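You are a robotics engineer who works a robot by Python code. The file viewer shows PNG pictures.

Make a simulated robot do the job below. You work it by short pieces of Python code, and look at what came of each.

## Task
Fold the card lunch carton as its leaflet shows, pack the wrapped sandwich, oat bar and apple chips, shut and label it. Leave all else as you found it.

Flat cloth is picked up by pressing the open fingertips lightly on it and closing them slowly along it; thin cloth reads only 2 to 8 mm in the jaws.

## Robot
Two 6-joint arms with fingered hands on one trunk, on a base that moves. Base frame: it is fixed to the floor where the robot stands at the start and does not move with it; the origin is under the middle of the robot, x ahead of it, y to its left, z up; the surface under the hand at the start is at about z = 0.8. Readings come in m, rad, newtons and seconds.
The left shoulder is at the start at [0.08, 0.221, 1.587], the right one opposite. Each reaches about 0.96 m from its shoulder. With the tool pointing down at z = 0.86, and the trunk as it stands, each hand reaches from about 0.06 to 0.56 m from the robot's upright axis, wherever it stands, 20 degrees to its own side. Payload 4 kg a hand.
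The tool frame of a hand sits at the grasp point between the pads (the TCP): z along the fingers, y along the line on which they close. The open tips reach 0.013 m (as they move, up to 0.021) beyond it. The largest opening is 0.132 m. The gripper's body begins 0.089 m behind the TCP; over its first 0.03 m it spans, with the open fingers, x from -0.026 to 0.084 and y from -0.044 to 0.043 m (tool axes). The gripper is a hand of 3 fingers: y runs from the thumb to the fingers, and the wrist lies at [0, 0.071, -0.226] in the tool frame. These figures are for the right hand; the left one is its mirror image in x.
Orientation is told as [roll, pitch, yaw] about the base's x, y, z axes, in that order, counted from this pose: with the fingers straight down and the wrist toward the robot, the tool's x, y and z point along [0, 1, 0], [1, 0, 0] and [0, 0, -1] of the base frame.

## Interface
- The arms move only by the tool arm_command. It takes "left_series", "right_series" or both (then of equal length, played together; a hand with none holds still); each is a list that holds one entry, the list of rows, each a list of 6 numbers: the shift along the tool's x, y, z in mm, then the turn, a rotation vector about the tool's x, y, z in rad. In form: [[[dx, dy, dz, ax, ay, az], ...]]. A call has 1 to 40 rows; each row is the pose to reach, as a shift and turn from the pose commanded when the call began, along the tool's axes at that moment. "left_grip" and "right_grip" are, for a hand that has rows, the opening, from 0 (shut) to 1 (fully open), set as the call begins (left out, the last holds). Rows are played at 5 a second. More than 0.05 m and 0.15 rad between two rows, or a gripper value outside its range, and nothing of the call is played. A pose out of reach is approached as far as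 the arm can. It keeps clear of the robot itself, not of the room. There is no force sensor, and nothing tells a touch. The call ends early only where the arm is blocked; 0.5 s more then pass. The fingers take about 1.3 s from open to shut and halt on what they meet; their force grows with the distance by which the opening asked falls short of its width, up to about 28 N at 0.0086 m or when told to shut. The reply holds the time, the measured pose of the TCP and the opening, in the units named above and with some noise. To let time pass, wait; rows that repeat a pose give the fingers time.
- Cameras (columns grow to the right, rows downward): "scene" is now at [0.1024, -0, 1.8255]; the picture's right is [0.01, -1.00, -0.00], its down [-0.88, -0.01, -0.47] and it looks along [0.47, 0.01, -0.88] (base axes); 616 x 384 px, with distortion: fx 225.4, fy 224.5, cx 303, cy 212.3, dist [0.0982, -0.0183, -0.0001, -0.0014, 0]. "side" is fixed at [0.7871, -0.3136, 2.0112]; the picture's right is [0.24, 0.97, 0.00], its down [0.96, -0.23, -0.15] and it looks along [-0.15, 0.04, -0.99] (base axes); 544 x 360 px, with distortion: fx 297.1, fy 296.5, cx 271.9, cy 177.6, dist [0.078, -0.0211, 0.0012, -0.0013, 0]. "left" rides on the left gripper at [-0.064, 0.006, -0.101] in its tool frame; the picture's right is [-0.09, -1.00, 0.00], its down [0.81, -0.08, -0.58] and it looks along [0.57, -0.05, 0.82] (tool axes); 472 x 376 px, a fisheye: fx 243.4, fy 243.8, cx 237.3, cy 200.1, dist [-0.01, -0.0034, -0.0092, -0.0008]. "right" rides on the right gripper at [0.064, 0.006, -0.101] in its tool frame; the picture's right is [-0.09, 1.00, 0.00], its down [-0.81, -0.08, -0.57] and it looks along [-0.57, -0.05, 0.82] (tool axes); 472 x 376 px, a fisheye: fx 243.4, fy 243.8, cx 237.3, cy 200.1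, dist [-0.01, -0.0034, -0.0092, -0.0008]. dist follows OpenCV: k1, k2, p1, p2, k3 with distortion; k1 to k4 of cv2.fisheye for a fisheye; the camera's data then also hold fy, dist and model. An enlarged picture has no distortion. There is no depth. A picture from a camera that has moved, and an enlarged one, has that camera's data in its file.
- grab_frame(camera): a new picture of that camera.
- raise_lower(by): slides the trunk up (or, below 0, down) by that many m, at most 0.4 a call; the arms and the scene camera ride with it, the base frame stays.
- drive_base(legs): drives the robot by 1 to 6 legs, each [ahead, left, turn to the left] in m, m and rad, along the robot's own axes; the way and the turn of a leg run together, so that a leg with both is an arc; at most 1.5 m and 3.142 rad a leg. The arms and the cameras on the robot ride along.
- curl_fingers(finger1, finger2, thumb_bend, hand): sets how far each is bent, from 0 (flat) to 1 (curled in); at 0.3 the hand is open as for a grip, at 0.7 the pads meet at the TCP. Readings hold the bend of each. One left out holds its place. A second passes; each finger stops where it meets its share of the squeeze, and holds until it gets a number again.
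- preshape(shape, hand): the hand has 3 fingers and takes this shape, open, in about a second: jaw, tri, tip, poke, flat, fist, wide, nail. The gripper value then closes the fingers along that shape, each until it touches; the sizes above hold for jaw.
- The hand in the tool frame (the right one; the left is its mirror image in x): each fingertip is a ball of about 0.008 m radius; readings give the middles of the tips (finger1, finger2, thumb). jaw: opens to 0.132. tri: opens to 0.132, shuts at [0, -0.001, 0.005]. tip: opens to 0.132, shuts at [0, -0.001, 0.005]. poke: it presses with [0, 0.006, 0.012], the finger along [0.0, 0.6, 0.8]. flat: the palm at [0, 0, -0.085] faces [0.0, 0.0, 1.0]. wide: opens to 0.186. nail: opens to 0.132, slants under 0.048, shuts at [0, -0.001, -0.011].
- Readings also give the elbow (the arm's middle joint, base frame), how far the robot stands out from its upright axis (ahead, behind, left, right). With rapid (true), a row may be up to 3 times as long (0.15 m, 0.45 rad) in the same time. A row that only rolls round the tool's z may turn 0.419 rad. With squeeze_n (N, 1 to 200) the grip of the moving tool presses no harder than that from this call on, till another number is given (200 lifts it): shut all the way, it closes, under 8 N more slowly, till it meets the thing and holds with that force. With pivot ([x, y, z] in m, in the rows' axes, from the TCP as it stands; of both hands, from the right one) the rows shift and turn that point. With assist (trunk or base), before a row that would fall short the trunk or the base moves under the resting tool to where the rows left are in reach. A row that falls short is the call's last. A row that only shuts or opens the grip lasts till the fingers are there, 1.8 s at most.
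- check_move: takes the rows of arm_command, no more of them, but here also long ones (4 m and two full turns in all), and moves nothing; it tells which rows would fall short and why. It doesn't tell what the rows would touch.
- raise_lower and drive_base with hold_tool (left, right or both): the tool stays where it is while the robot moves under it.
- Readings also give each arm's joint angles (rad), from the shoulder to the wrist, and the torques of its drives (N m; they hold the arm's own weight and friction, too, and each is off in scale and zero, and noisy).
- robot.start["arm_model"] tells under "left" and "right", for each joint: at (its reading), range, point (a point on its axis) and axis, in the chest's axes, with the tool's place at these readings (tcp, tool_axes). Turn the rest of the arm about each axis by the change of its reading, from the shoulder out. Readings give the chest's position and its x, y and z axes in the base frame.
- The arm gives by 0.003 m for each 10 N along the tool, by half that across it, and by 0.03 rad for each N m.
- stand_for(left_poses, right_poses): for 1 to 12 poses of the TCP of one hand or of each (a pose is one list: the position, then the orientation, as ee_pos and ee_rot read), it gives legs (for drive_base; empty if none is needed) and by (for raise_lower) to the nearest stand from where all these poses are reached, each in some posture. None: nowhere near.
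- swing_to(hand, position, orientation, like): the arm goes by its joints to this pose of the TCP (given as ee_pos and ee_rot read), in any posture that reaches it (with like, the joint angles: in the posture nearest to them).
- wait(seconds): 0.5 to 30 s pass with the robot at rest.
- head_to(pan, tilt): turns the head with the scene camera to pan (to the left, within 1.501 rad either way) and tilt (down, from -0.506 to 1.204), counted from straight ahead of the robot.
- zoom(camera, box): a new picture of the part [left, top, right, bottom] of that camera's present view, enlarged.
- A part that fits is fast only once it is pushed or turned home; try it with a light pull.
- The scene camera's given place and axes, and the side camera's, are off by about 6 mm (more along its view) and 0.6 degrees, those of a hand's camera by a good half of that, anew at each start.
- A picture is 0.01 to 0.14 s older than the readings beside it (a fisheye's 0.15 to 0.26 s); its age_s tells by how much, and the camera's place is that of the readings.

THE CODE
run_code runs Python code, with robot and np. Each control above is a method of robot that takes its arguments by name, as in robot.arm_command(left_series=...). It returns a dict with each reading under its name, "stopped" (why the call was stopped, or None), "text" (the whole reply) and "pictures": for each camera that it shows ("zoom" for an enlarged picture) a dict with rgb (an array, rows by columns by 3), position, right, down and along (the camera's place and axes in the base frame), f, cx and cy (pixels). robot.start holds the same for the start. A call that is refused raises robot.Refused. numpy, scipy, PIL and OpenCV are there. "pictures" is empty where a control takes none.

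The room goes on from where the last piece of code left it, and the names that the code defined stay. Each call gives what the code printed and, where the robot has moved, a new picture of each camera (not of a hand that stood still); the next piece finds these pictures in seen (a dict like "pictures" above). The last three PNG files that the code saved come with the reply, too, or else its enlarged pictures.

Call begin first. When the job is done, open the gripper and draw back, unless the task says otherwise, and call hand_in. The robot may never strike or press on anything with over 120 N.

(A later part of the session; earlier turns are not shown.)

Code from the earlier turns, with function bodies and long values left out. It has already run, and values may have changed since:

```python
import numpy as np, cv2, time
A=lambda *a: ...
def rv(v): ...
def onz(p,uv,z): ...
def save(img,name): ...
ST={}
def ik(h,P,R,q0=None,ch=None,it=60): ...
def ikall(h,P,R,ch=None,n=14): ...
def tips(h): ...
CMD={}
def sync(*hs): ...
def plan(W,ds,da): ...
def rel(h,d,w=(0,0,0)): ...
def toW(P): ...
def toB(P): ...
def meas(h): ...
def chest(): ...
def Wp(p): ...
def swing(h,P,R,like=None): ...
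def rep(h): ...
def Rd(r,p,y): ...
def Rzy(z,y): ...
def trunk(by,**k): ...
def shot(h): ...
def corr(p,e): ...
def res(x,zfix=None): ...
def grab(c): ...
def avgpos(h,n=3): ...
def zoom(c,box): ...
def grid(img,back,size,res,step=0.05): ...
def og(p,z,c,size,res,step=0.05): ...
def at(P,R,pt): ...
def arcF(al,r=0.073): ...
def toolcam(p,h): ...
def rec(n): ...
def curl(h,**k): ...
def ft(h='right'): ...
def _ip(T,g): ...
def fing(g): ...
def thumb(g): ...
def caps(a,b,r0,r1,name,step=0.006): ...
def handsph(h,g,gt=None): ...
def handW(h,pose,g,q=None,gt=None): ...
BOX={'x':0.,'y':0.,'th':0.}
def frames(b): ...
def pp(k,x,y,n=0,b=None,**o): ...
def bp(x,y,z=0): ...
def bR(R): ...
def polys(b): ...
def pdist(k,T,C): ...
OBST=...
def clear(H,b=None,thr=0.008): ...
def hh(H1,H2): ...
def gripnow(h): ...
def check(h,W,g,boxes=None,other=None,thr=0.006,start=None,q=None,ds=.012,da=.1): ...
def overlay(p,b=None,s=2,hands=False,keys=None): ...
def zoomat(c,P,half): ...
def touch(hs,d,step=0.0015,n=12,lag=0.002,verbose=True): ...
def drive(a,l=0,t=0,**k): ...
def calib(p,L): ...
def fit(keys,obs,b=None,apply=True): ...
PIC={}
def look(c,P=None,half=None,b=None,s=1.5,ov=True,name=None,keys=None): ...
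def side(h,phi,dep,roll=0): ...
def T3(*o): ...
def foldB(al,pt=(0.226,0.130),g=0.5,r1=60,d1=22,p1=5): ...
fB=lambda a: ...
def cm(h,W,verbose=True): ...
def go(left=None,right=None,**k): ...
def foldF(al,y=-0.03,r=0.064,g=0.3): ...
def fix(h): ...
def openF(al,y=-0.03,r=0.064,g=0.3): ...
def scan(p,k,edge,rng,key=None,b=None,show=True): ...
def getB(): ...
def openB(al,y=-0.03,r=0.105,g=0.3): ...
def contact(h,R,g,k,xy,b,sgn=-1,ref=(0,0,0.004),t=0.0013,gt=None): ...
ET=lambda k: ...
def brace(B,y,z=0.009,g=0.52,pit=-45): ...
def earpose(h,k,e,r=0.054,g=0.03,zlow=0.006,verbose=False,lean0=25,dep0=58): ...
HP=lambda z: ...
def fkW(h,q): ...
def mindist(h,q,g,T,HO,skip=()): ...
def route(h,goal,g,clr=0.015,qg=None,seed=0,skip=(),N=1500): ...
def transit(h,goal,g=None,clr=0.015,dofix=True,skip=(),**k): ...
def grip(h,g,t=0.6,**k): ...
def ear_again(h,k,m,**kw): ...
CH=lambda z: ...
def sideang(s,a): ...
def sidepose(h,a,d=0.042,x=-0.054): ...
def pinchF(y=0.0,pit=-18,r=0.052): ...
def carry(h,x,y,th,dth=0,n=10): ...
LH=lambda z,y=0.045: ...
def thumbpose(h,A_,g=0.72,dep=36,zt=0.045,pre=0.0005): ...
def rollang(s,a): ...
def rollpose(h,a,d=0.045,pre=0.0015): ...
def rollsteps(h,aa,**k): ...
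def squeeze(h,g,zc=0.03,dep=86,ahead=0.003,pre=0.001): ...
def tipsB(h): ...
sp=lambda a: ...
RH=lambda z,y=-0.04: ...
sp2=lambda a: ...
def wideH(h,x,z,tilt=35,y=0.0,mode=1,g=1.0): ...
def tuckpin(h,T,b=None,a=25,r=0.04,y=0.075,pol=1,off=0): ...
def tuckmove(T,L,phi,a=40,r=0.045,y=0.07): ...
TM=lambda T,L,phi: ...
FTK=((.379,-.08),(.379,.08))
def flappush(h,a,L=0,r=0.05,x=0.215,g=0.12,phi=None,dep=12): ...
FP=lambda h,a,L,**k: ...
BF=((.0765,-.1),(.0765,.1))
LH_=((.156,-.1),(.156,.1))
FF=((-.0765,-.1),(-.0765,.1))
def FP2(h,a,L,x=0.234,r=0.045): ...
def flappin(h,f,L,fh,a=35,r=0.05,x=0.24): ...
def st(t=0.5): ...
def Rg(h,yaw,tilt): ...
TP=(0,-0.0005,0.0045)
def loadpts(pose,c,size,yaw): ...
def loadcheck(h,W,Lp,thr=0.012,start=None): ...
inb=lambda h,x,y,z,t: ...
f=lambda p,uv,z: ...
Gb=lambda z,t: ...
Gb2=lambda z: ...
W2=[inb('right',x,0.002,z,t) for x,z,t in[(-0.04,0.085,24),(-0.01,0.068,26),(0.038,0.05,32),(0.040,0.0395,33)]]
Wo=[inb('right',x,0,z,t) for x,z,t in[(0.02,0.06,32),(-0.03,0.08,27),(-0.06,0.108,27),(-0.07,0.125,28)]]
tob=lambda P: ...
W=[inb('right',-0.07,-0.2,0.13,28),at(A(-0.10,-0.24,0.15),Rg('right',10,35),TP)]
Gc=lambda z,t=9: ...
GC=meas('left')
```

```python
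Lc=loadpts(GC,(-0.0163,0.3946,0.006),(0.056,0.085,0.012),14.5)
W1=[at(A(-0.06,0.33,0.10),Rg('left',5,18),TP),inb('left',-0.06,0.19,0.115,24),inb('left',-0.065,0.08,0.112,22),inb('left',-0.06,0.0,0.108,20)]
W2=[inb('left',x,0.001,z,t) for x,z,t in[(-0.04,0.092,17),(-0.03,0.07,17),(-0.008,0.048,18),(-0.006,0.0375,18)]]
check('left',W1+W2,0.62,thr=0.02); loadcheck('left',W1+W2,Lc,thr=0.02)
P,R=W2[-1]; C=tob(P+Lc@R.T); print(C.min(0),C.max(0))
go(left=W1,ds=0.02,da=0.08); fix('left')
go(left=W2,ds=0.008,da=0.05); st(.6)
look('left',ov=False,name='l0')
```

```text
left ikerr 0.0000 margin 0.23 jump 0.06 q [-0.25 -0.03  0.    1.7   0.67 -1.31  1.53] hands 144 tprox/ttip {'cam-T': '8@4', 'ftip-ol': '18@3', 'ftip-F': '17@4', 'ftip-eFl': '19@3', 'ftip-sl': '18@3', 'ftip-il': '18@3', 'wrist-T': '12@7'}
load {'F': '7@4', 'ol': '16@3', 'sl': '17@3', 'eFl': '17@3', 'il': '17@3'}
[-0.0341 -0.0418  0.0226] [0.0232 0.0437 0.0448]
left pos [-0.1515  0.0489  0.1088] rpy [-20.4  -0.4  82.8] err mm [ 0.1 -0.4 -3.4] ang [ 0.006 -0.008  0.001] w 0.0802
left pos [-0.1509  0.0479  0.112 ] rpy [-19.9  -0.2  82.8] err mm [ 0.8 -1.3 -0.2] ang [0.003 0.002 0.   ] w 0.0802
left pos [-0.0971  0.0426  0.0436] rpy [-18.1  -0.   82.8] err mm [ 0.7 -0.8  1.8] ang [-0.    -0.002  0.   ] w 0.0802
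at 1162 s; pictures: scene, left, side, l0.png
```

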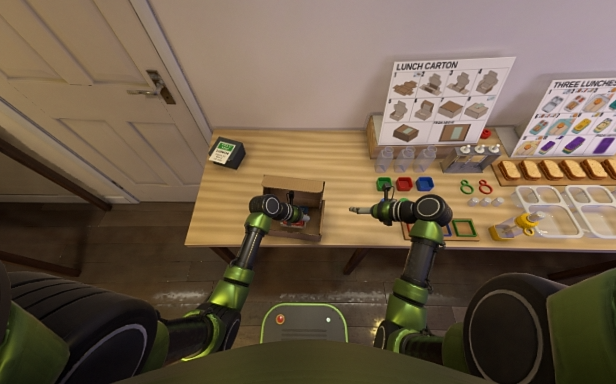

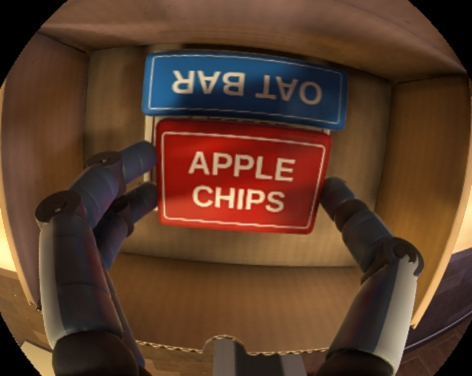

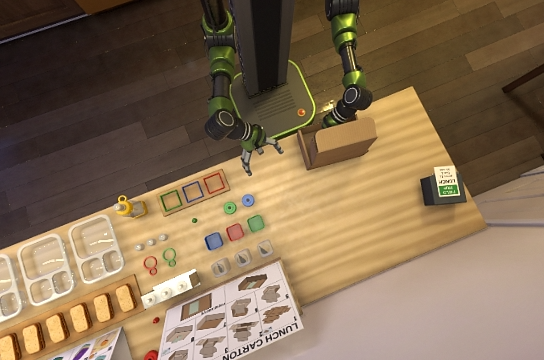

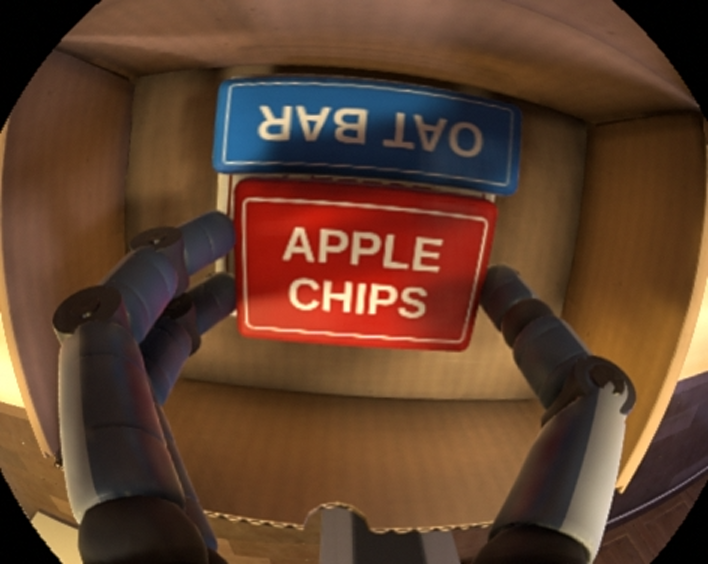

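```python
go(left=inb('left',-0.005,0.001,0.0355,18),ds=0.003); st(.5)
grip('left',0.78,1.0,squeeze_n=200)
Wo=[inb('left',x,0,z,t) for x,z,t in[(-0.012,0.055,20),(-0.04,0.08,23),(-0.06,0.108,27),(-0.075,0.125,30)]]
check('left',Wo,0.78,thr=0.012)
go(left=Wo,ds=0.015); st(.5)
look('left',name='l1',s=2)
```

```text
left pos [-0.0976  0.044   0.0422] rpy [-18.1  -0.3  82.9] err mm [-0.8  0.7  2.4] ang [ 0.005 -0.002  0.002] w 0.0797
left ikerr 0.0000 margin 0.41 jump 0.05 q [-0.32 -0.32  0.    2.16  0.62 -1.26  1.56] hands 144 tprox/ttip {}
left pos [-0.1677  0.0514  0.1307] rpy [-29.9  -0.3  82.7] err mm [-0.5  0.2  1.8] ang [ 0.005  0.001 -0.001] w 0.1023
at 1168 s; pictures: scene, left, side, l1.png
```

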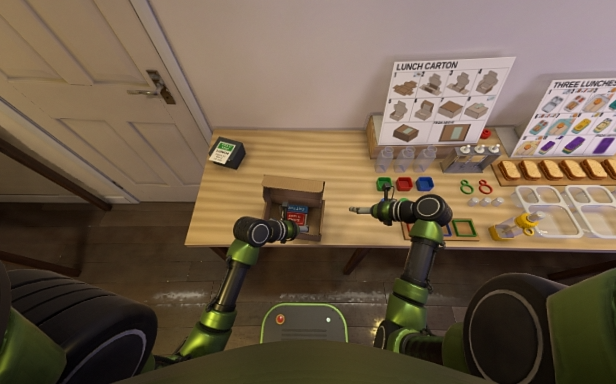

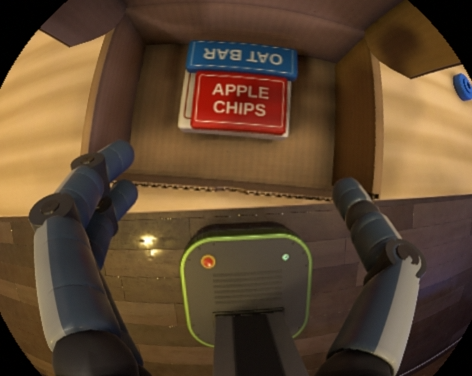

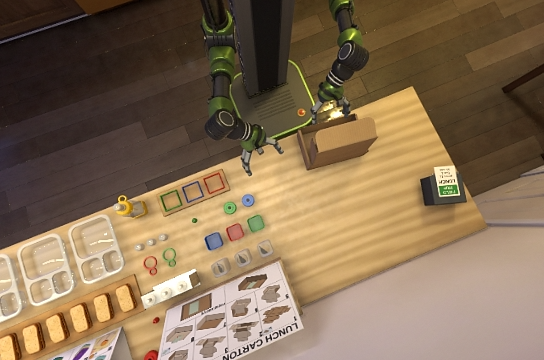

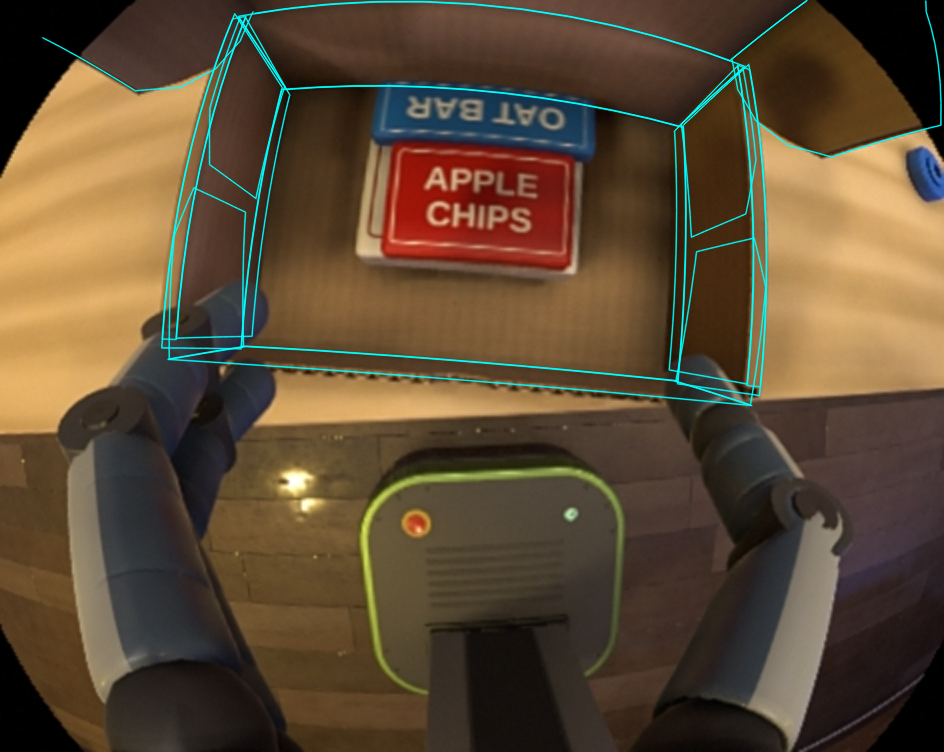

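```python
GT=0.4
def lidthumb(L,T,y=0.045,pit=None,r=None,n=0.0097):
    pit=np.interp(L,[0,30,70],[-55,-50,-40]) if pit is None else pit
    r=0.056-0.008*np.radians((L+T-67)-(pit+55)) if r is None else r
    return at(pp('T',0.305+r,y,-n,L=L,T=T),bR(Rd(0,pit,0)),thumb(GT))
SL_=[(4,60),(8,80),(15,92),(28,98),(42,102),(52,106),(58,107),(64,107),(69,106)]
WT=[lidthumb(*s) for s in SL_]
preT=(WT[0][0]+A(-0.02,0,0.04),WT[0][1])
Rb=bR(side('left',-8,38))
BL=lambda gap:at(bp(0.078+0.008+gap,0.06,0.04),Rb,fing(0.12)+A(-0.012,0,0))
print([q.round(2) for q in ikall('left',*BL(0.002))],[q.round(2) for q in ikall('right',*preT)])
qL=[q for q in ikall('left',*BL(0.02)) if q[5]<0][0]
qL=check('left',[BL(0.004)],0.12,start=BL(0.02),q=qL,thr=0.012)
qR=[q for q in ikall('right',*preT) if q[5]<0][0]
check('right',WT,GT,start=preT,q=qR,boxes=[dict(L=s[0],T=s[1]) for s in SL_],other=handW('left',BL(0.004),0.12,qL),thr=0.012)
for s,w in zip(SL_,WT): print(s,{k:round(v*1000) for k,v in clear(handW('right',w,GT),{**BOX,'L':s[0],'T':s[1]},0.02).items()})
```

```text
[array([ 0.03,  0.64,  0.  ,  0.64,  0.21, -1.34, -1.91])] []
left ikerr 0.0000 margin 0.48 jump 0.16 q [ 0.03  0.65  0.    0.62  0.21 -1.33 -1.91] hands 289 fmid/ttip {'tprox-table': '12@0', 'tmid-table': '10@0', 'ttip-table': '7@0', 'fprox-B': '11@0', 'fmid-B': '5@0', 'ftip-B': '5@0', 'fprox-L': '8@0', 'fmid-L': '6@0', 'fprox-fl': '11@0'}
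Traceback (most recent call last):
  File "code182", line 14, in <module>
    qR=[q for q in ikall('right',*preT) if q[5]<0][0]
       ~~~~~~~~~~~~~~~~~~~~~~~~~~~~~~~~~~~~~~~~~~~^^^
IndexError: list index out of range
at 1168 s; pictures: none, as the robot has not moved
```

```python
def lidthumb(L,T,y=0.04,p0=-62,p1=-45,yaw=0,r=None,n=0.0097):
    pit=np.interp(L,[0,20,70],[p0,p0,p1])
    r=0.056-0.008*np.radians((L+T-67)-(pit-p0)) if r is None else r
    return at(pp('T',0.305+r,y,-n,L=L,T=T),bR(Rd(0,pit,yaw)),thumb(GT))
c,C=chest()
for dz in(0,0.04,0.08):
  ch=(c+A(0,0,dz),C)
  print(dz,'left',[[q.round(2).tolist() for q in ikall('left',*at(bp(0.09,0.06,0.04),bR(side('left',ph,dp)),fing(0.12)+A(-0.012,0,0)),ch=ch,n=5) if q[5]<0] for ph,dp in((-8,38),(-4,48))])
  for p0,p1,yaw in((-62,-45,0),(-70,-50,0),(-62,-45,25),(-70,-50,25)):
    o=[]
    for s in((4,55),(15,92),(42,102),(69,106)):
        q,e=ik('right',*lidthumb(*s,p0=p0,p1=p1,yaw=yaw),A(-.3,0,0,1.8,0.3,-1.3,0.3),ch); o.append('%.2f/%.2f%s'%(q[3],q[5],'' if e<5e-4 else '!'))
    print('  ',p0,p1,yaw,o)
```

```text
0 left [[[0.03, 0.65, 0.0, 0.62, 0.21, -1.33, -1.91]], [[-0.02, 0.53, 0.0, 0.89, 0.03, -1.43, -1.74]]]
   -62 -45 0 ['1.93/-1.97', '1.92/-1.88', '1.87/-1.86', '1.72/-1.79']
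   -70 -50 0 ['1.94/-1.84', '1.92/-1.76', '1.87/-1.77', '1.73/-1.73']
   -62 -45 25 ['2.06/-1.90', '2.06/-1.78', '1.98/-1.79', '1.80/-1.77']
   -70 -50 25 ['2.10/-1.72', '2.08/-1.60', '2.01/-1.65', '1.83/-1.68']
0.04 left [[], [[-0.02, 0.6, 0.0, 0.65, 0.04, -1.26, -1.74]]]
   -62 -45 0 ['1.87/-1.86', '1.84/-1.77', '1.78/-1.75', '1.62/-1.68']
   -70 -50 0 ['1.88/-1.74', '1.84/-1.65', '1.78/-1.66', '1.62/-1.61']
   -62 -45 25 ['2.00/-1.79', '1.98/-1.67', '1.89/-1.67', '1.70/-1.66']
   -70 -50 25 ['2.04/-1.61', '2.00/-1.49', '1.92/-1.53', '1.73/-1.56']
0.08 left [[], []]
   -62 -45 0 ['1.80/-1.76', '1.76/-1.66', '1.68/-1.63', '1.50/-1.56']
   -70 -50 0 ['1.80/-1.64', '1.74/-1.55', '1.67/-1.55', '1.50/-1.50']
   -62 -45 25 ['1.93/-1.67', '1.89/-1.55', '1.79/-1.56', '1.58/-1.54']
   -70 -50 25 ['1.95/-1.49', '1.90/-1.37', '1.81/-1.42', '1.61/-1.45']
at 1168 s; pictures: none, as the robot has not moved
```

```python
LT=lambda L,T,**k:lidthumb(L,T,**{'p0':-66,'p1':-45,'yaw':10,**k})
SL_=[(4,55),(8,80),(15,92),(28,98),(42,102),(52,106),(58,107),(64,107),(69,106)]
WT=[LT(*s) for s in SL_]; preT=(WT[0][0]+A(-0.02,0,0.015),WT[0][1])
Rb=bR(side('left',-4,42))
BL=lambda gap,y=0.06:at(bp(0.078+0.008+gap,y,0.042),Rb,fing(0.12)+A(-0.012,0,0))
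W=[inb('left',-0.07,0.2,0.13,30)]; check('left',W,0.78,thr=0.015); go(left=W); grip('left',0.12)
w=BL(0.02,0.17); transit('left',(w[0]+A(0,0,0.02),w[1]),0.12,clr=0.02)
check('left',[BL(0.02,0.12),BL(0.012)],0.12,thr=0.012)
go(left=[BL(0.02,0.12),BL(0.012)],ds=0.015); go(left=BL(0.002),ds=0.004); fix('left')
grip('right',GT); transit('right',preT,GT,clr=0.025)
check('right',WT,GT,boxes=[dict(L=s[0],T=max(62,s[1])) for s in SL_],thr=0.012)
for s,w in zip(SL_,WT): print(s,{k:round(v*1000) for k,v in clear(handW('right',w,GT),{**BOX,'L':s[0],'T':s[1]},0.02).items()})
look('left',name='l1'); look('right',name='r1')
```

```text
left ikerr 0.0000 margin 0.25 jump 0.05 q [ 0.41 -0.21  0.    2.08  0.87 -1.76  1.07] hands 170 ttip/ttip {}
left pos [-0.1394  0.2483  0.1346] rpy [-29.9   0.   82.7] err mm [-2.3 -0.7  0.7] ang [ 0.     0.002 -0.001] w 0.1023
left pos [0.0502 0.2086 0.0537] rpy [  -0.5  -48.1 -101.1] err mm [-0.2  0.6  0.2] ang [-0.     0.006 -0.004] w 0.0161
  q [ 0.19  0.7   0.    0.63  0.13 -1.39 -1.98] 48 rows
left ikerr 0.0000 margin 0.54 jump 0.04 q [ 0.01  0.59  0.    0.76  0.14 -1.38 -1.79] hands 289 fmid/ttip {'ttip-table': '10@0'}
left pos [0.0288 0.099  0.0332] rpy [  -0.6  -48.  -100.8] err mm [ 0.2 -0.9 -0.3] ang [ 0.001  0.007 -0.001] w 0.0161
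left pos [0.0182 0.1016 0.0349] rpy [  -0.4  -48.  -101. ] err mm [-0.5  0.4  1.4] ang [ 0.002  0.004 -0.   ] w 0.0161
left pos [0.0197 0.1015 0.0338] rpy [   0.2  -47.9 -101.4] err mm [0.9 0.3 0.3] ang [ 0.001 -0.003  0.001] w 0.0161
right pos [-0.0782  0.0783  0.3154] rpy [ -0.5 -66.    3.1] err mm [-0.6 -0.7  0.6] ang [-0.003 -0.    -0.002] w 0.053
  q [-0.86  0.19  0.    2.1  -0.35 -1.94  0.62] 36 rows
right ikerr 0.0000 margin 0.10 jump 0.04 q [-0.87  0.08  0.    1.76 -0.07 -1.78  0.79] hands -2 cam/forearm {'ttip-T': '-0@0', 'tmid-T': '1@0', 'ftip-L': '8@8', 'ttip-F': '1@8'}
(4, 55) {'tmid-T': -1, 'ttip-T': -8}
(8, 80) {'tmid-T': 3, 'ttip-T': 1}
(15, 92) {'tmid-T': 10, 'ttip-T': 1}
(28, 98) {'tmid-T': 20, 'ttip-T': 1}
(42, 102) {'ftip-L': 16, 'ftip-T': 16, 'ttip-T': 1}
(52, 106) {'ftip-L': 13, 'ftip-T': 13, 'ttip-T': 1}
(58, 107) {'ftip-L': 13, 'ftip-T': 17, 'ttip-T': 1}
(64, 107) {'ttip-F': 14, 'ftip-L': 11, 'ttip-T': 1}
(69, 106) {'ttip-F': 1, 'ftip-L': 8, 'ttip-T': 1}
at 1203 s; pictures: scene, right, left, side, l1.png, r1.png
```

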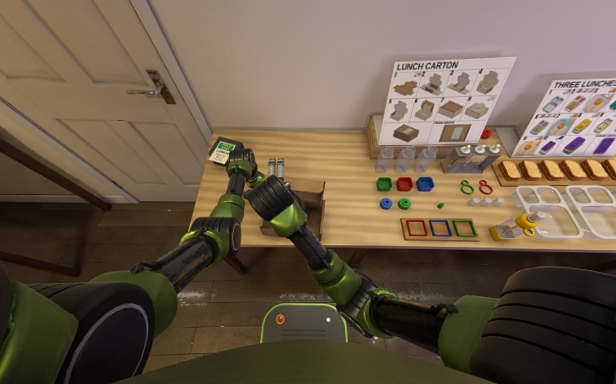

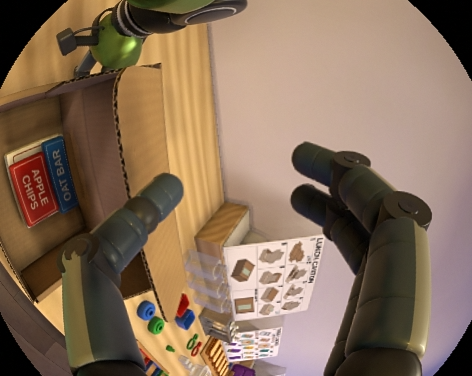

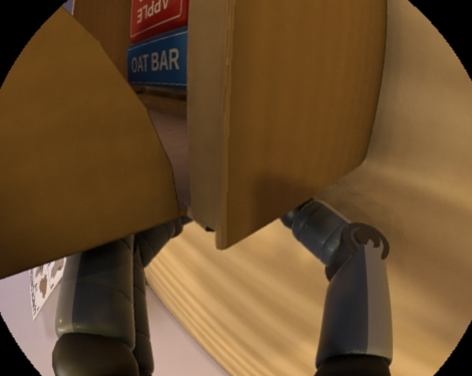

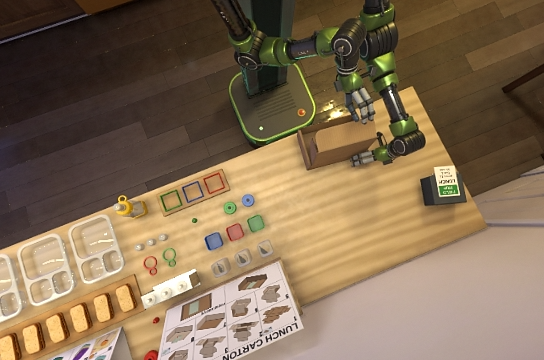

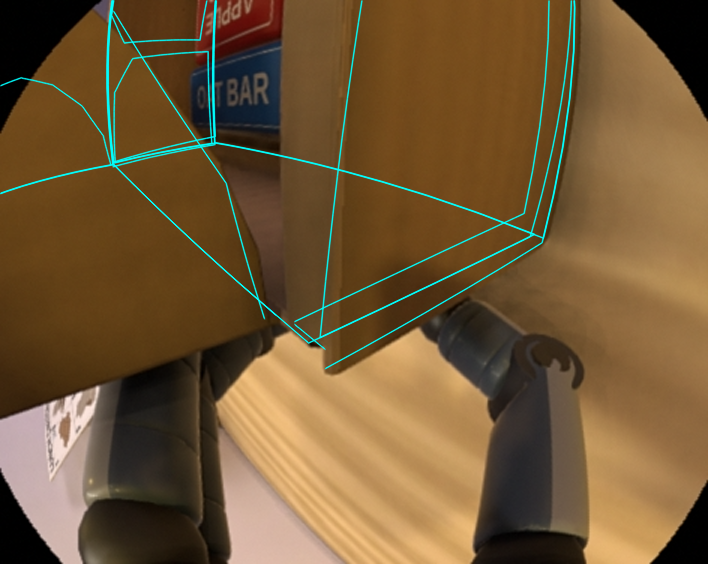

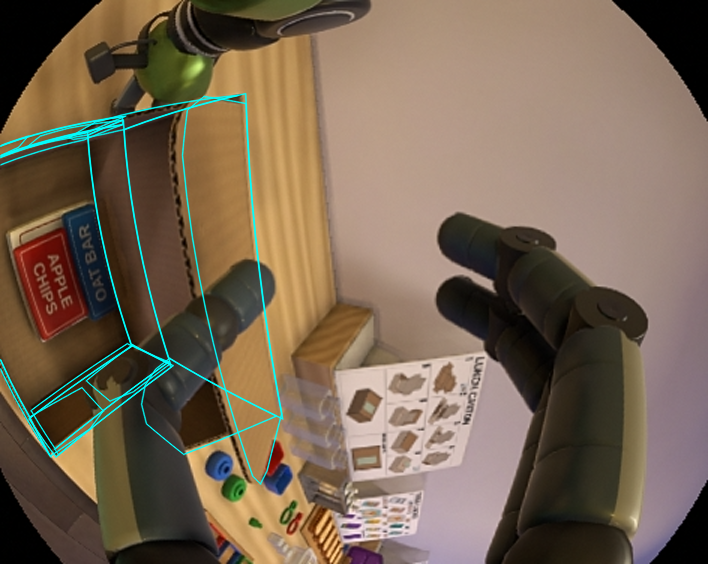

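```python
LT=lambda L,T,**k:lidthumb(L,T,**{'p0':-66,'p1':-45,'yaw':12,'y':0.0,**k})
WT=[LT(*s) for s in SL_]; preT=(WT[0][0]+A(-0.02,0,0.015),WT[0][1])
check('right',[preT]+WT,GT,boxes=[{}]+[dict(L=s[0],T=max(62,s[1])) for s in SL_],thr=0.012)
go(right=preT); go(right=WT[:4],ds=0.006,da=0.05); st(.6); BOX.update(L=28,T=98)
look('left',name='l1'); look('right',name='r1'); look('side',bp(0.0,0.0,0.1),45,name='s1')
```

```text
right ikerr 0.0000 margin 0.08 jump 0.03 q [-0.8  -0.01  0.    1.87 -0.06 -1.79  0.69] hands 32 cam/forearm {'ttip-T': '-0@1', 'tmid-T': '1@1', 'ftip-L': '8@9', 'ttip-F': '1@9'}
right pos [-0.0825  0.0374  0.3158] rpy [ -0.6 -65.9   5.4] err mm [ 0.1 -2.3  1. ] ang [-0.004  0.001  0.002] w 0.053
right pos [-0.1198  0.0457  0.2261] rpy [ -0.3 -62.6   4.8] err mm [-0.7 -1.5  3.3] ang [-0.002  0.    -0.004] w 0.0536
at 1209 s; pictures: scene, right, side, l1.png, r1.png, s1.png
```

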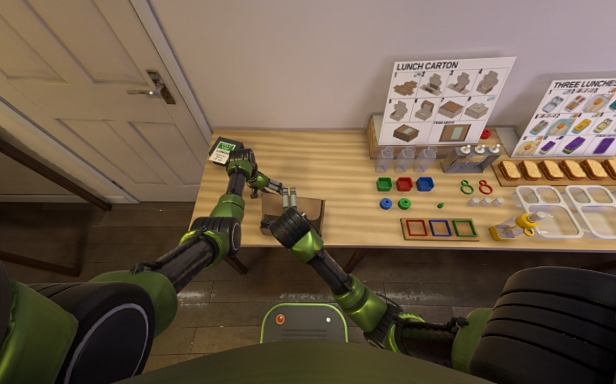

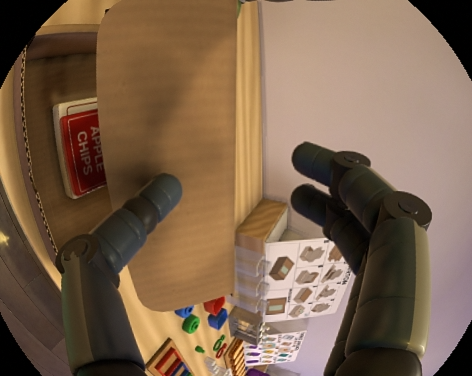

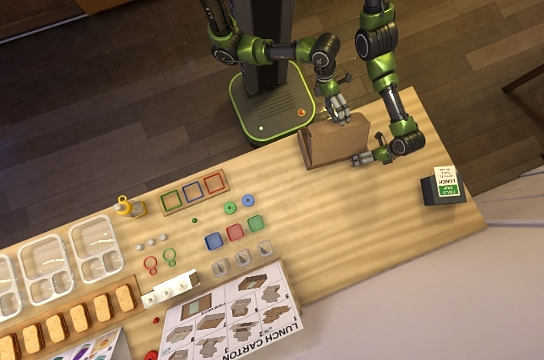

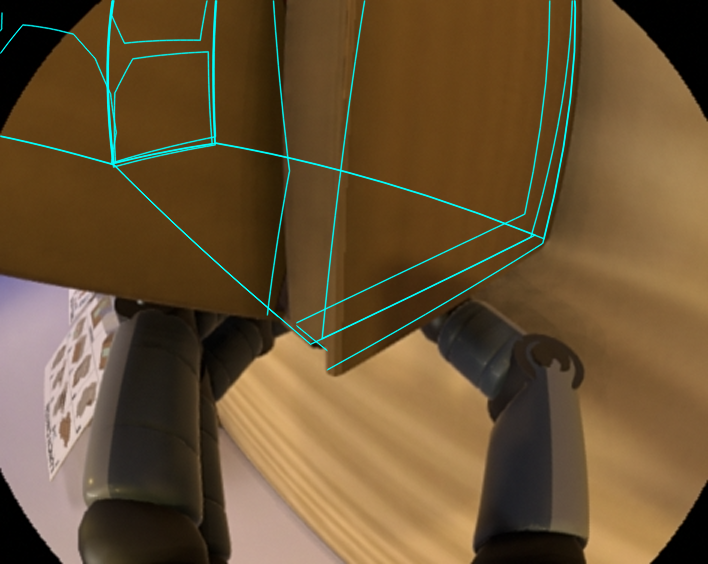

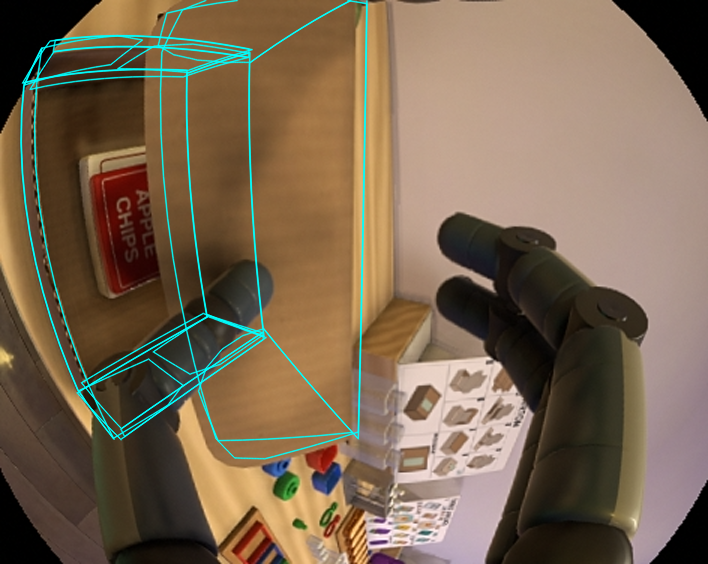

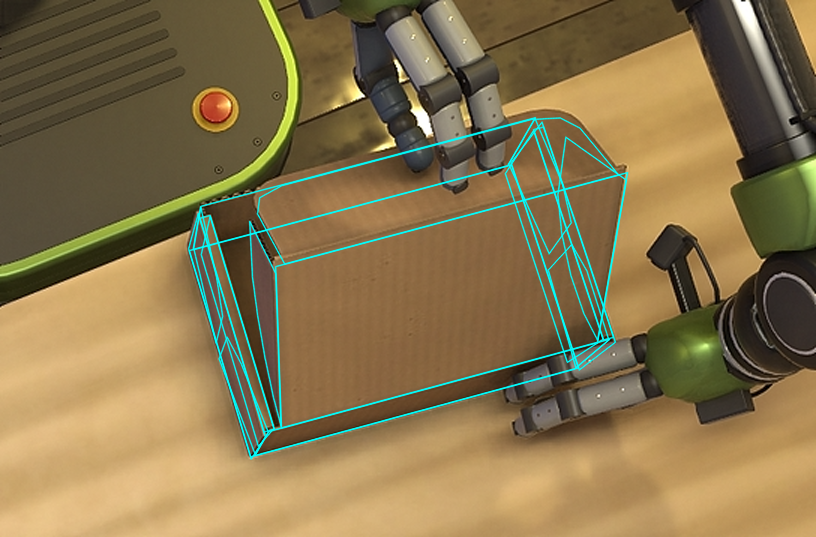

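```python
go(right=[LT(40,104),LT(50,109)],ds=0.005,da=0.05); st(.6); BOX.update(L=51,T=106,F=89)
look('left',name='l1'); look('right',name='r1',s=2); look('side',bp(0.0,0.0,0.1),35,name='s1')
```

```text
right pos [-0.1406  0.0505  0.1688] rpy [ -0.3 -53.4   5. ] err mm [-3.  -0.2  2.6] ang [-0.004 -0.     0.   ] w 0.0523
at 1213 s; pictures: scene, right, side, l1.png, r1.png, s1.png
```

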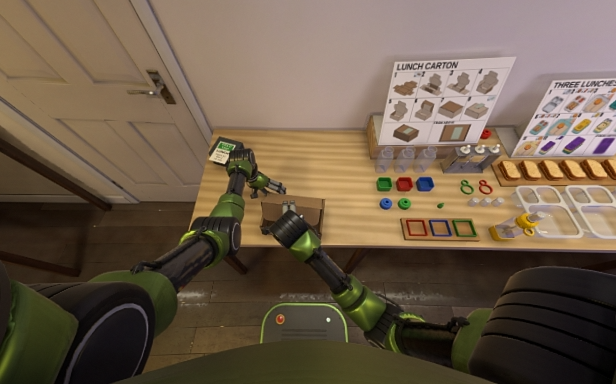

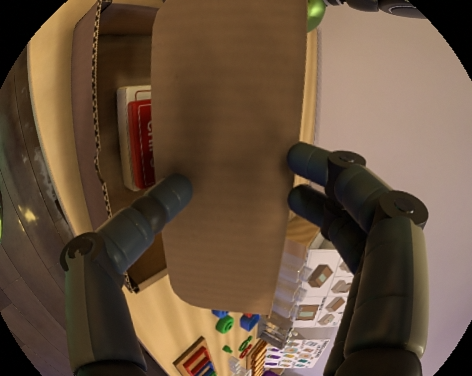

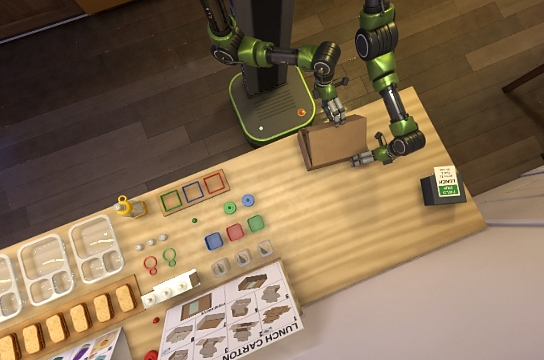

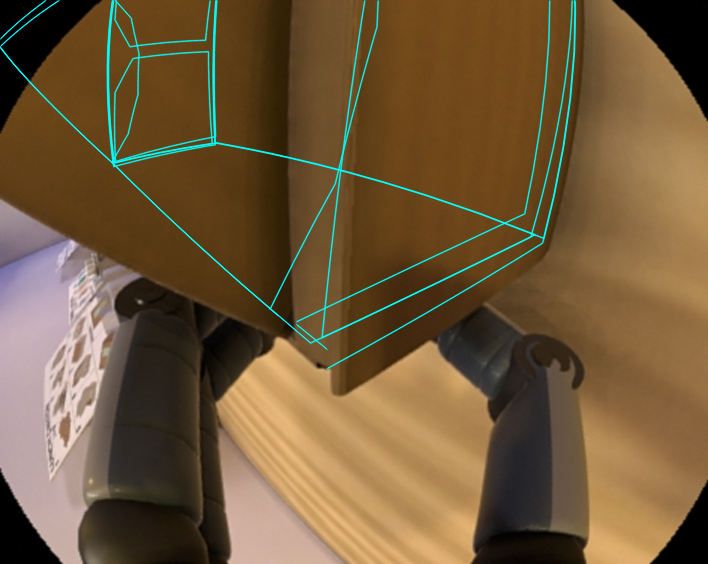

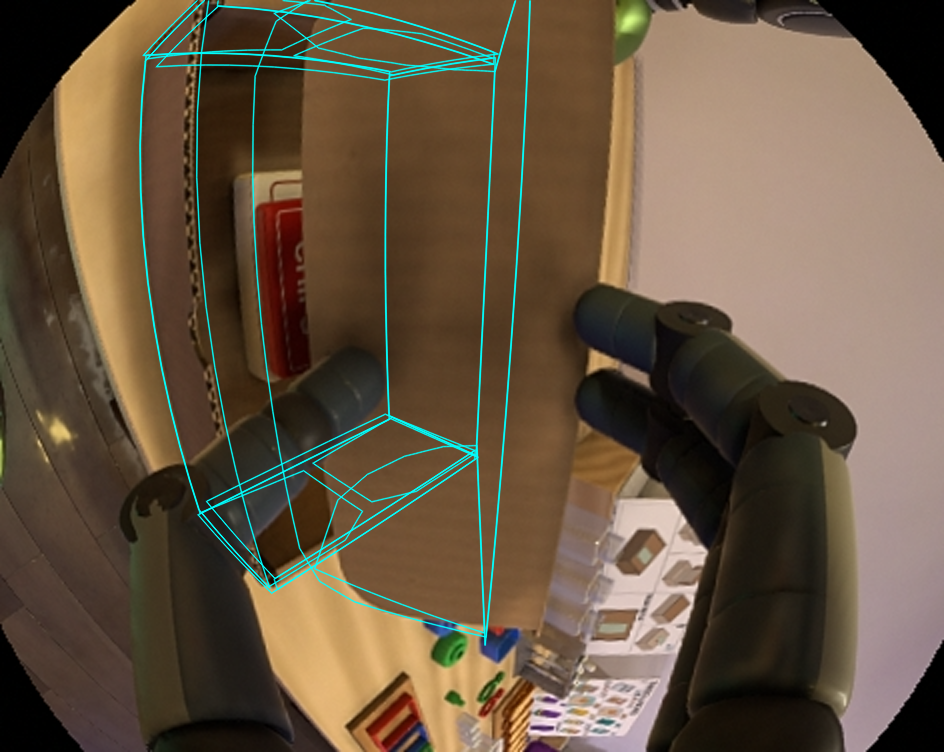

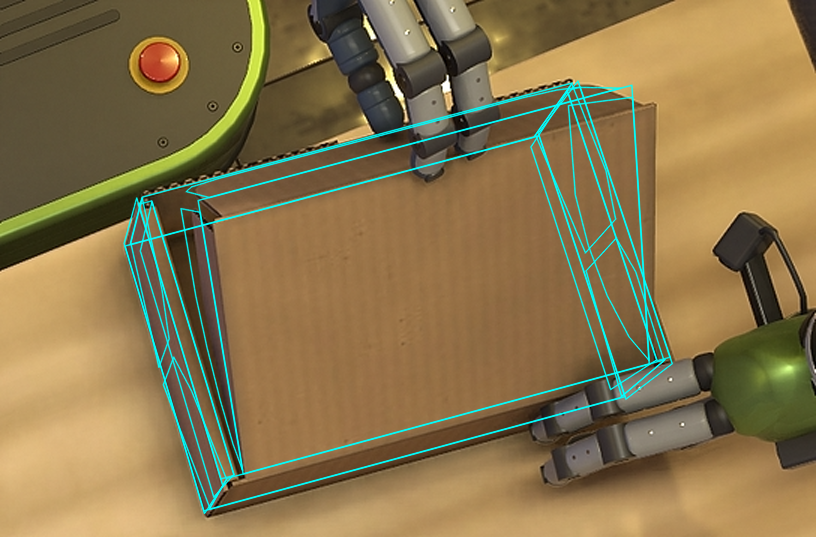

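```python
TH=((.305,-.1),(.305,.1)); FTOP=((-.155,-.1),(-.155,.1))
def tipR():
    T=frames(BOX); o=pp('L',.156,0); R0=bR(np.eye(3))
    print('R tuck %.4f  R wall %.4f'%(np.linalg.norm(pp('T',.379,0,-0.0015)-o),np.linalg.norm(pp('F',-.155,0,0.0015)-o)),'tip',tob(pp('T',.379,0)),'wall',tob(pp('F',-.155,0)))
    Rk,tk=T['T']; print('thumb on T',((tips('right')[2]-tk)@Rk).round(4)); Rk,tk=T['L']; print('fingers on L',((tips('right')[:2]-tk)@Rk).round(4).tolist())
fit(['x','L','T','F','B'],[(PIC['r1'],2,'L',TH,(605,200)),(PIC['r1'],2,'L',TH,(568,500)),(PIC['r1'],2,'T',FTK,(303,200)),(PIC['r1'],2,'T',FTK,(322,450)),(PIC['r1'],2,'F',FTOP,(190,200)),(PIC['r1'],2,'F',FTOP,(203,370)),(PIC['r1'],2,'base',FF,(146,200)),
  (PIC['s1'],1.5,'L',(.305,-.1075),(213,220)),(PIC['s1'],1.5,'L',(.305,.1075),(655,104)),(PIC['s1'],1.5,'B',LH_,(400,435)),(PIC['s1'],1.5,'base',BF,(400,466))])
tipR(); print(ST['right_fingertips'])
save(overlay(PIC['r1'],s=2),'r1.png')
```

```text
{'x': -0.0868, 'L': 42.2335, 'T': 103.2733, 'F': 83.775, 'B': 92.1495} res [ 0.8 -0.   0.1 -0.1 -0.9  0.9  1.1  0.  -0.7 -0.2 -0.8 -1.  -0.3  0.3 -0.8]
R tuck 0.1518  R wall 0.1570 tip [-0.0703 -0.      0.1244] wall [-0.085  0.     0.079]
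thumb on T [ 0.3638 -0.0001 -0.0089]
fingers on L [[0.3108, 0.0183, -0.0003], [0.3074, -0.0042, -0.0055]]
[[0.0112, 0.0316, 0.0046], [-0.0121, 0.0333, 0.0049], [0.0007, -0.0308, 0.0033]]
at 1213 s; pictures: r1.png
```

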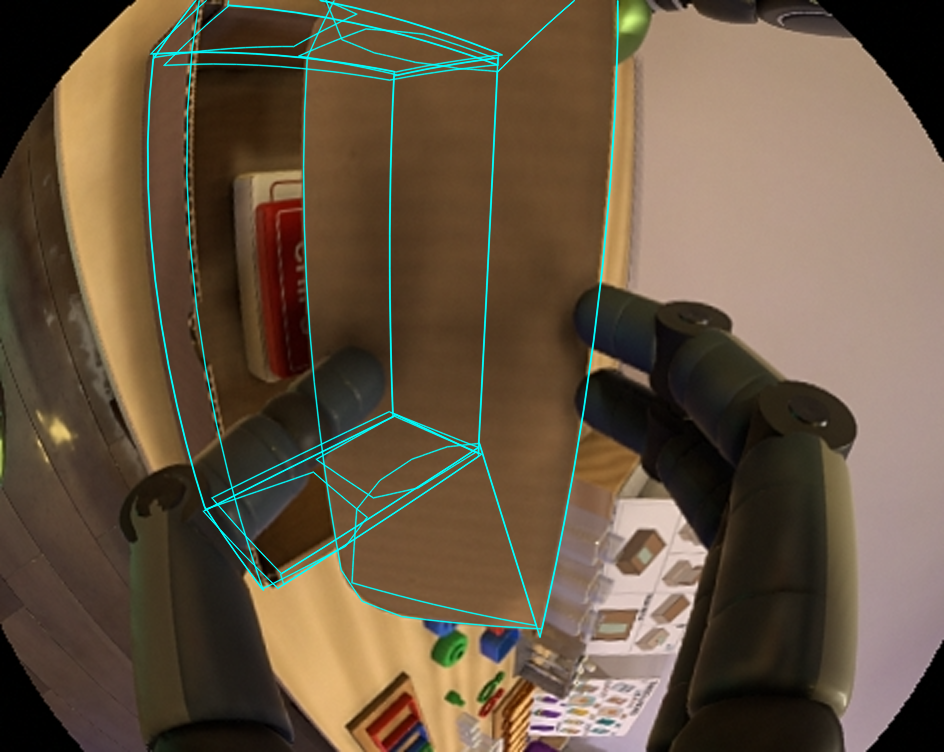

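```python
look('right',bp(0.0,0.112,0.08),45,ov=False,name='r2'); look('scene',bp(0.0,-0.11,0.08),15,ov=False,name='s2'); look('side',bp(0.0,-0.11,0.08),15,ov=False,name='s3')
print([ (k,v) for k,v in ST.items() if 'bend' in k or 'curl' in k])
```

```text
[('left_bend', [0.65, 0.65, 0.65]), ('right_bend', [0.56, 0.55, 0.56])]
at 1213 s; pictures: r2.png, s2.png, s3.png
```

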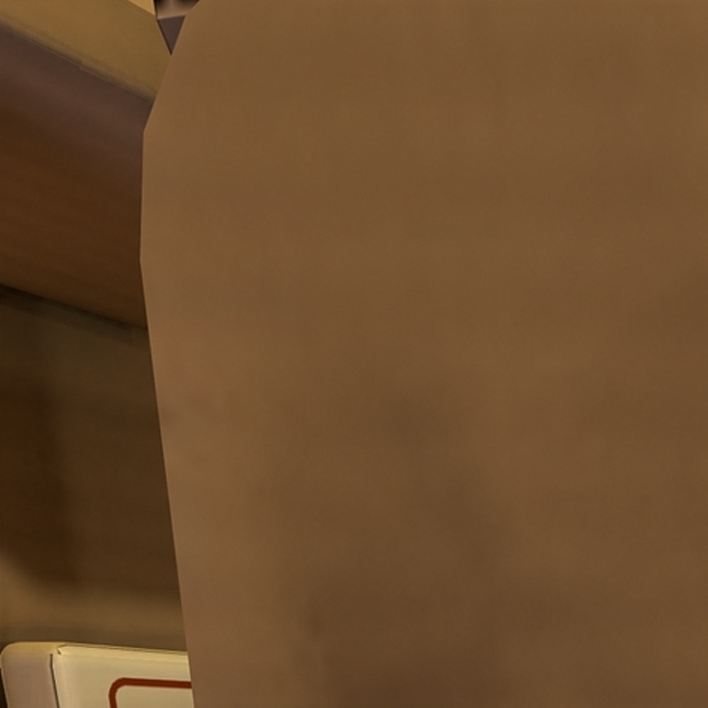

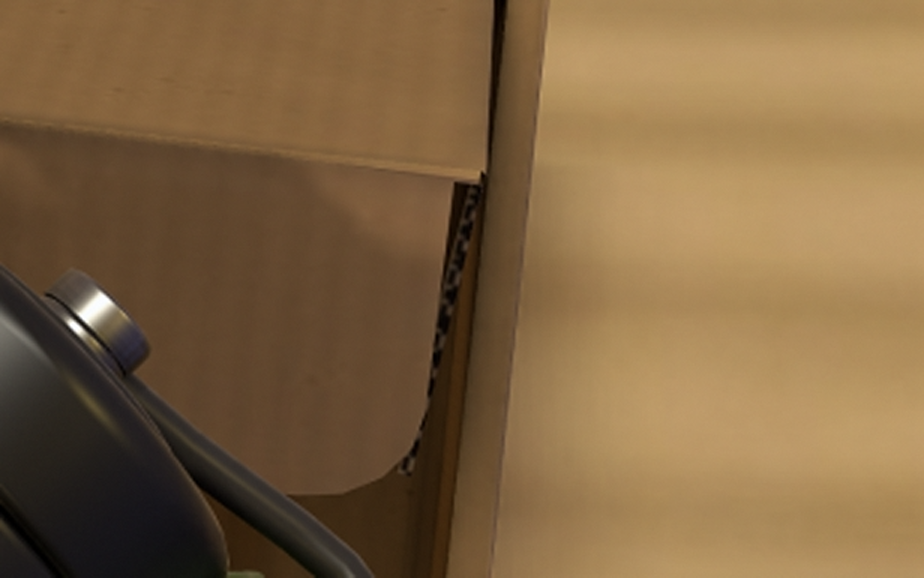

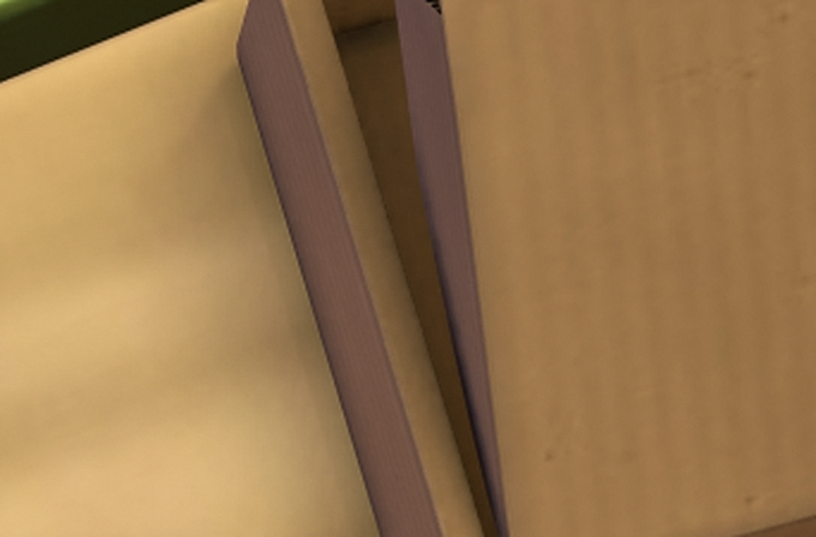

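```python
BOX['F']=86.5
th0=CMD['right'][0]+CMD['right'][1]@thumb(GT); print(tob(th0))
for pit in(-45,-38,-32):
    w=at(th0,bR(Rd(0,pit,7)),thumb(GT)); q,e=ik('right',*w); print(pit,e.round(4),q.round(2),{k:round(v*1000) for k,v in clear(handW('right',w,0.55,gt=GT),None,0.02).items()},hh(handW('right',w,0.5,q),handW('left',CMD['left'],0.12,A(ST['left_joint angles']))))
curl('right',finger1=0.47,finger2=0.47)
look('right',name='r1')
```

```text
[-0.069  -0.0005  0.1354]
-45 0.0 [-0.79  0.06  0.    1.93 -0.06 -1.93  0.76] {'fmid-L': 18, 'ftip-L': 6, 'fmid-T': 18, 'ftip-T': 8, 'ttip-T': -4} (np.float64(0.04433820226653956), 'cam/forearm')
-38 0.0105 [-0.74  0.12  0.    1.89  0.03 -2.01  0.75] {'fmid-L': 16, 'ftip-L': 5, 'fmid-T': 16, 'ftip-T': 12, 'ttip-T': -4} (np.float64(0.04049213810555018), 'cam/forearm')
-32 0.0414 [-0.7   0.18  0.    1.83  0.11 -2.01  0.74] {'fmid-L': 17, 'ftip-L': 4, 'fmid-T': 17, 'ftip-T': 15, 'ttip-T': -4} (np.float64(0.037291963182397775), 'cam/forearm')
{'finger1': 0.47, 'finger2': 0.47} [[0.0125, 0.0454, 0.0056], [-0.012, 0.0464, 0.0054], [0.0, -0.0307, 0.004]] [0.47, 0.47, 0.56] None
at 1214 s; pictures: scene, right, side, r1.png
```

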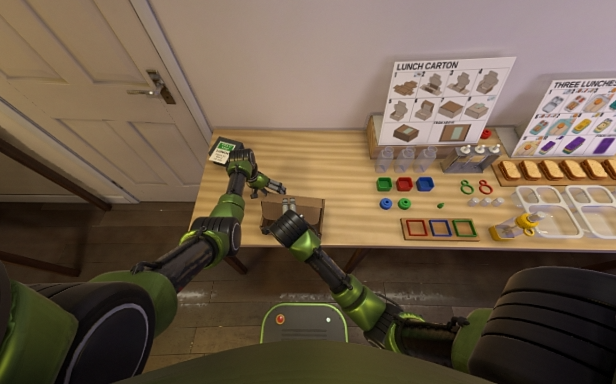

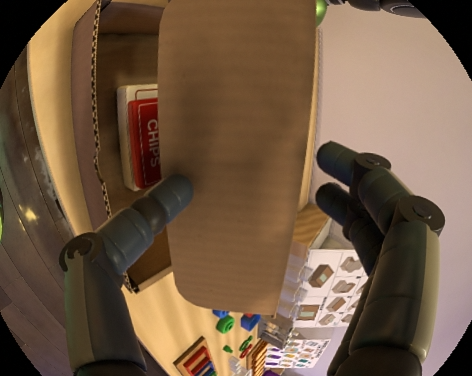

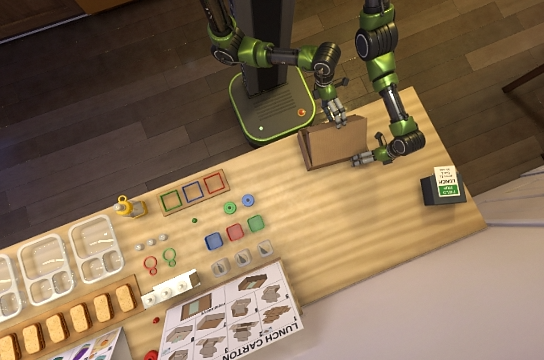

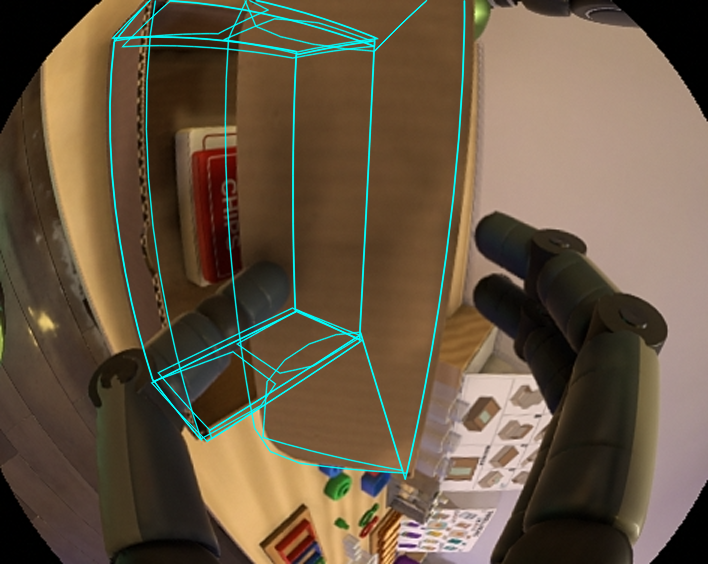

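```python
def wedge(L,T,pit,gf,gt=0.34,yaw=8,y=0.0,nf=0.009,nt=0.0085):
    R=bR(Rd(0,pit,yaw)); Tm=frames({**BOX,'L':L,'T':T}); (RL,tL),(RT,tT)=Tm['L'],Tm['T']
    f=R@fing(gf); t=R@thumb(gt); ey=bR(np.eye(3))[:,1]
    M=A([RL[:,2],RT[:,2],ey]); b_=A([RL[:,2]@(tL-f)-nf,RT[:,2]@(tT-t)-nt,ey@(bp(0,y,0)-t)])
    P=np.linalg.solve(M,b_)
    print('L',L,'s %.3f r %.3f'%(0.305-(RL.T@(P+f-tL))[0],(RT.T@(P+t-tT))[0]-0.305),end='; ')
    return P,R
BOX.update(L=41,T=104)
w=at(th0,bR(Rd(0,-45,8)),thumb(GT)); go(right=w,ds=0.004,da=0.04); st(.5)
look('right',name='r0'); tipR()
for L,gf in((41,0.575),(45,0.55),(50,0.5),(56,0.42),(62,0.35),(68,0.3)):
    w=wedge(L,106,-45,gf); q,e=ik('right',*w); print(round(e,4),q[5].round(2),(w[0]-CMD['right'][0]).round(4))
```

```text
right pos [-0.1355  0.0485  0.165 ] rpy [  0.1 -44.9   0.9] err mm [-2.4 -1.   1.8] ang [0.001 0.001 0.003] w 0.0616
R tuck 0.1509  R wall 0.1533 tip [-0.0685  0.      0.127 ] wall [-0.0813  0.      0.0794]
thumb on T [ 0.3673 -0.0016 -0.0068]
fingers on L [[0.3001, 0.0184, -0.0126], [0.2967, -0.0057, -0.0158]]
L 41 s 0.009 r 0.068; 0.0 -1.92 [-0.0044  0.0007 -0.0033]
L 45 s 0.014 r 0.067; 0.0 -1.9 [-0.007   0.001  -0.0119]
L 50 s 0.019 r 0.063; 0.0 -1.87 [-0.009   0.0012 -0.0212]
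L 56 s 0.023 r 0.056; 0.0 -1.85 [-0.0101  0.0014 -0.0304]
L 62 s 0.026 r 0.049; 0.0 -1.82 [-0.011   0.0015 -0.0397]
L 68 s 0.029 r 0.043; 0.0 -1.79 [-0.0117  0.0016 -0.0499]
at 1216 s; pictures: scene, right, side, r0.png
```

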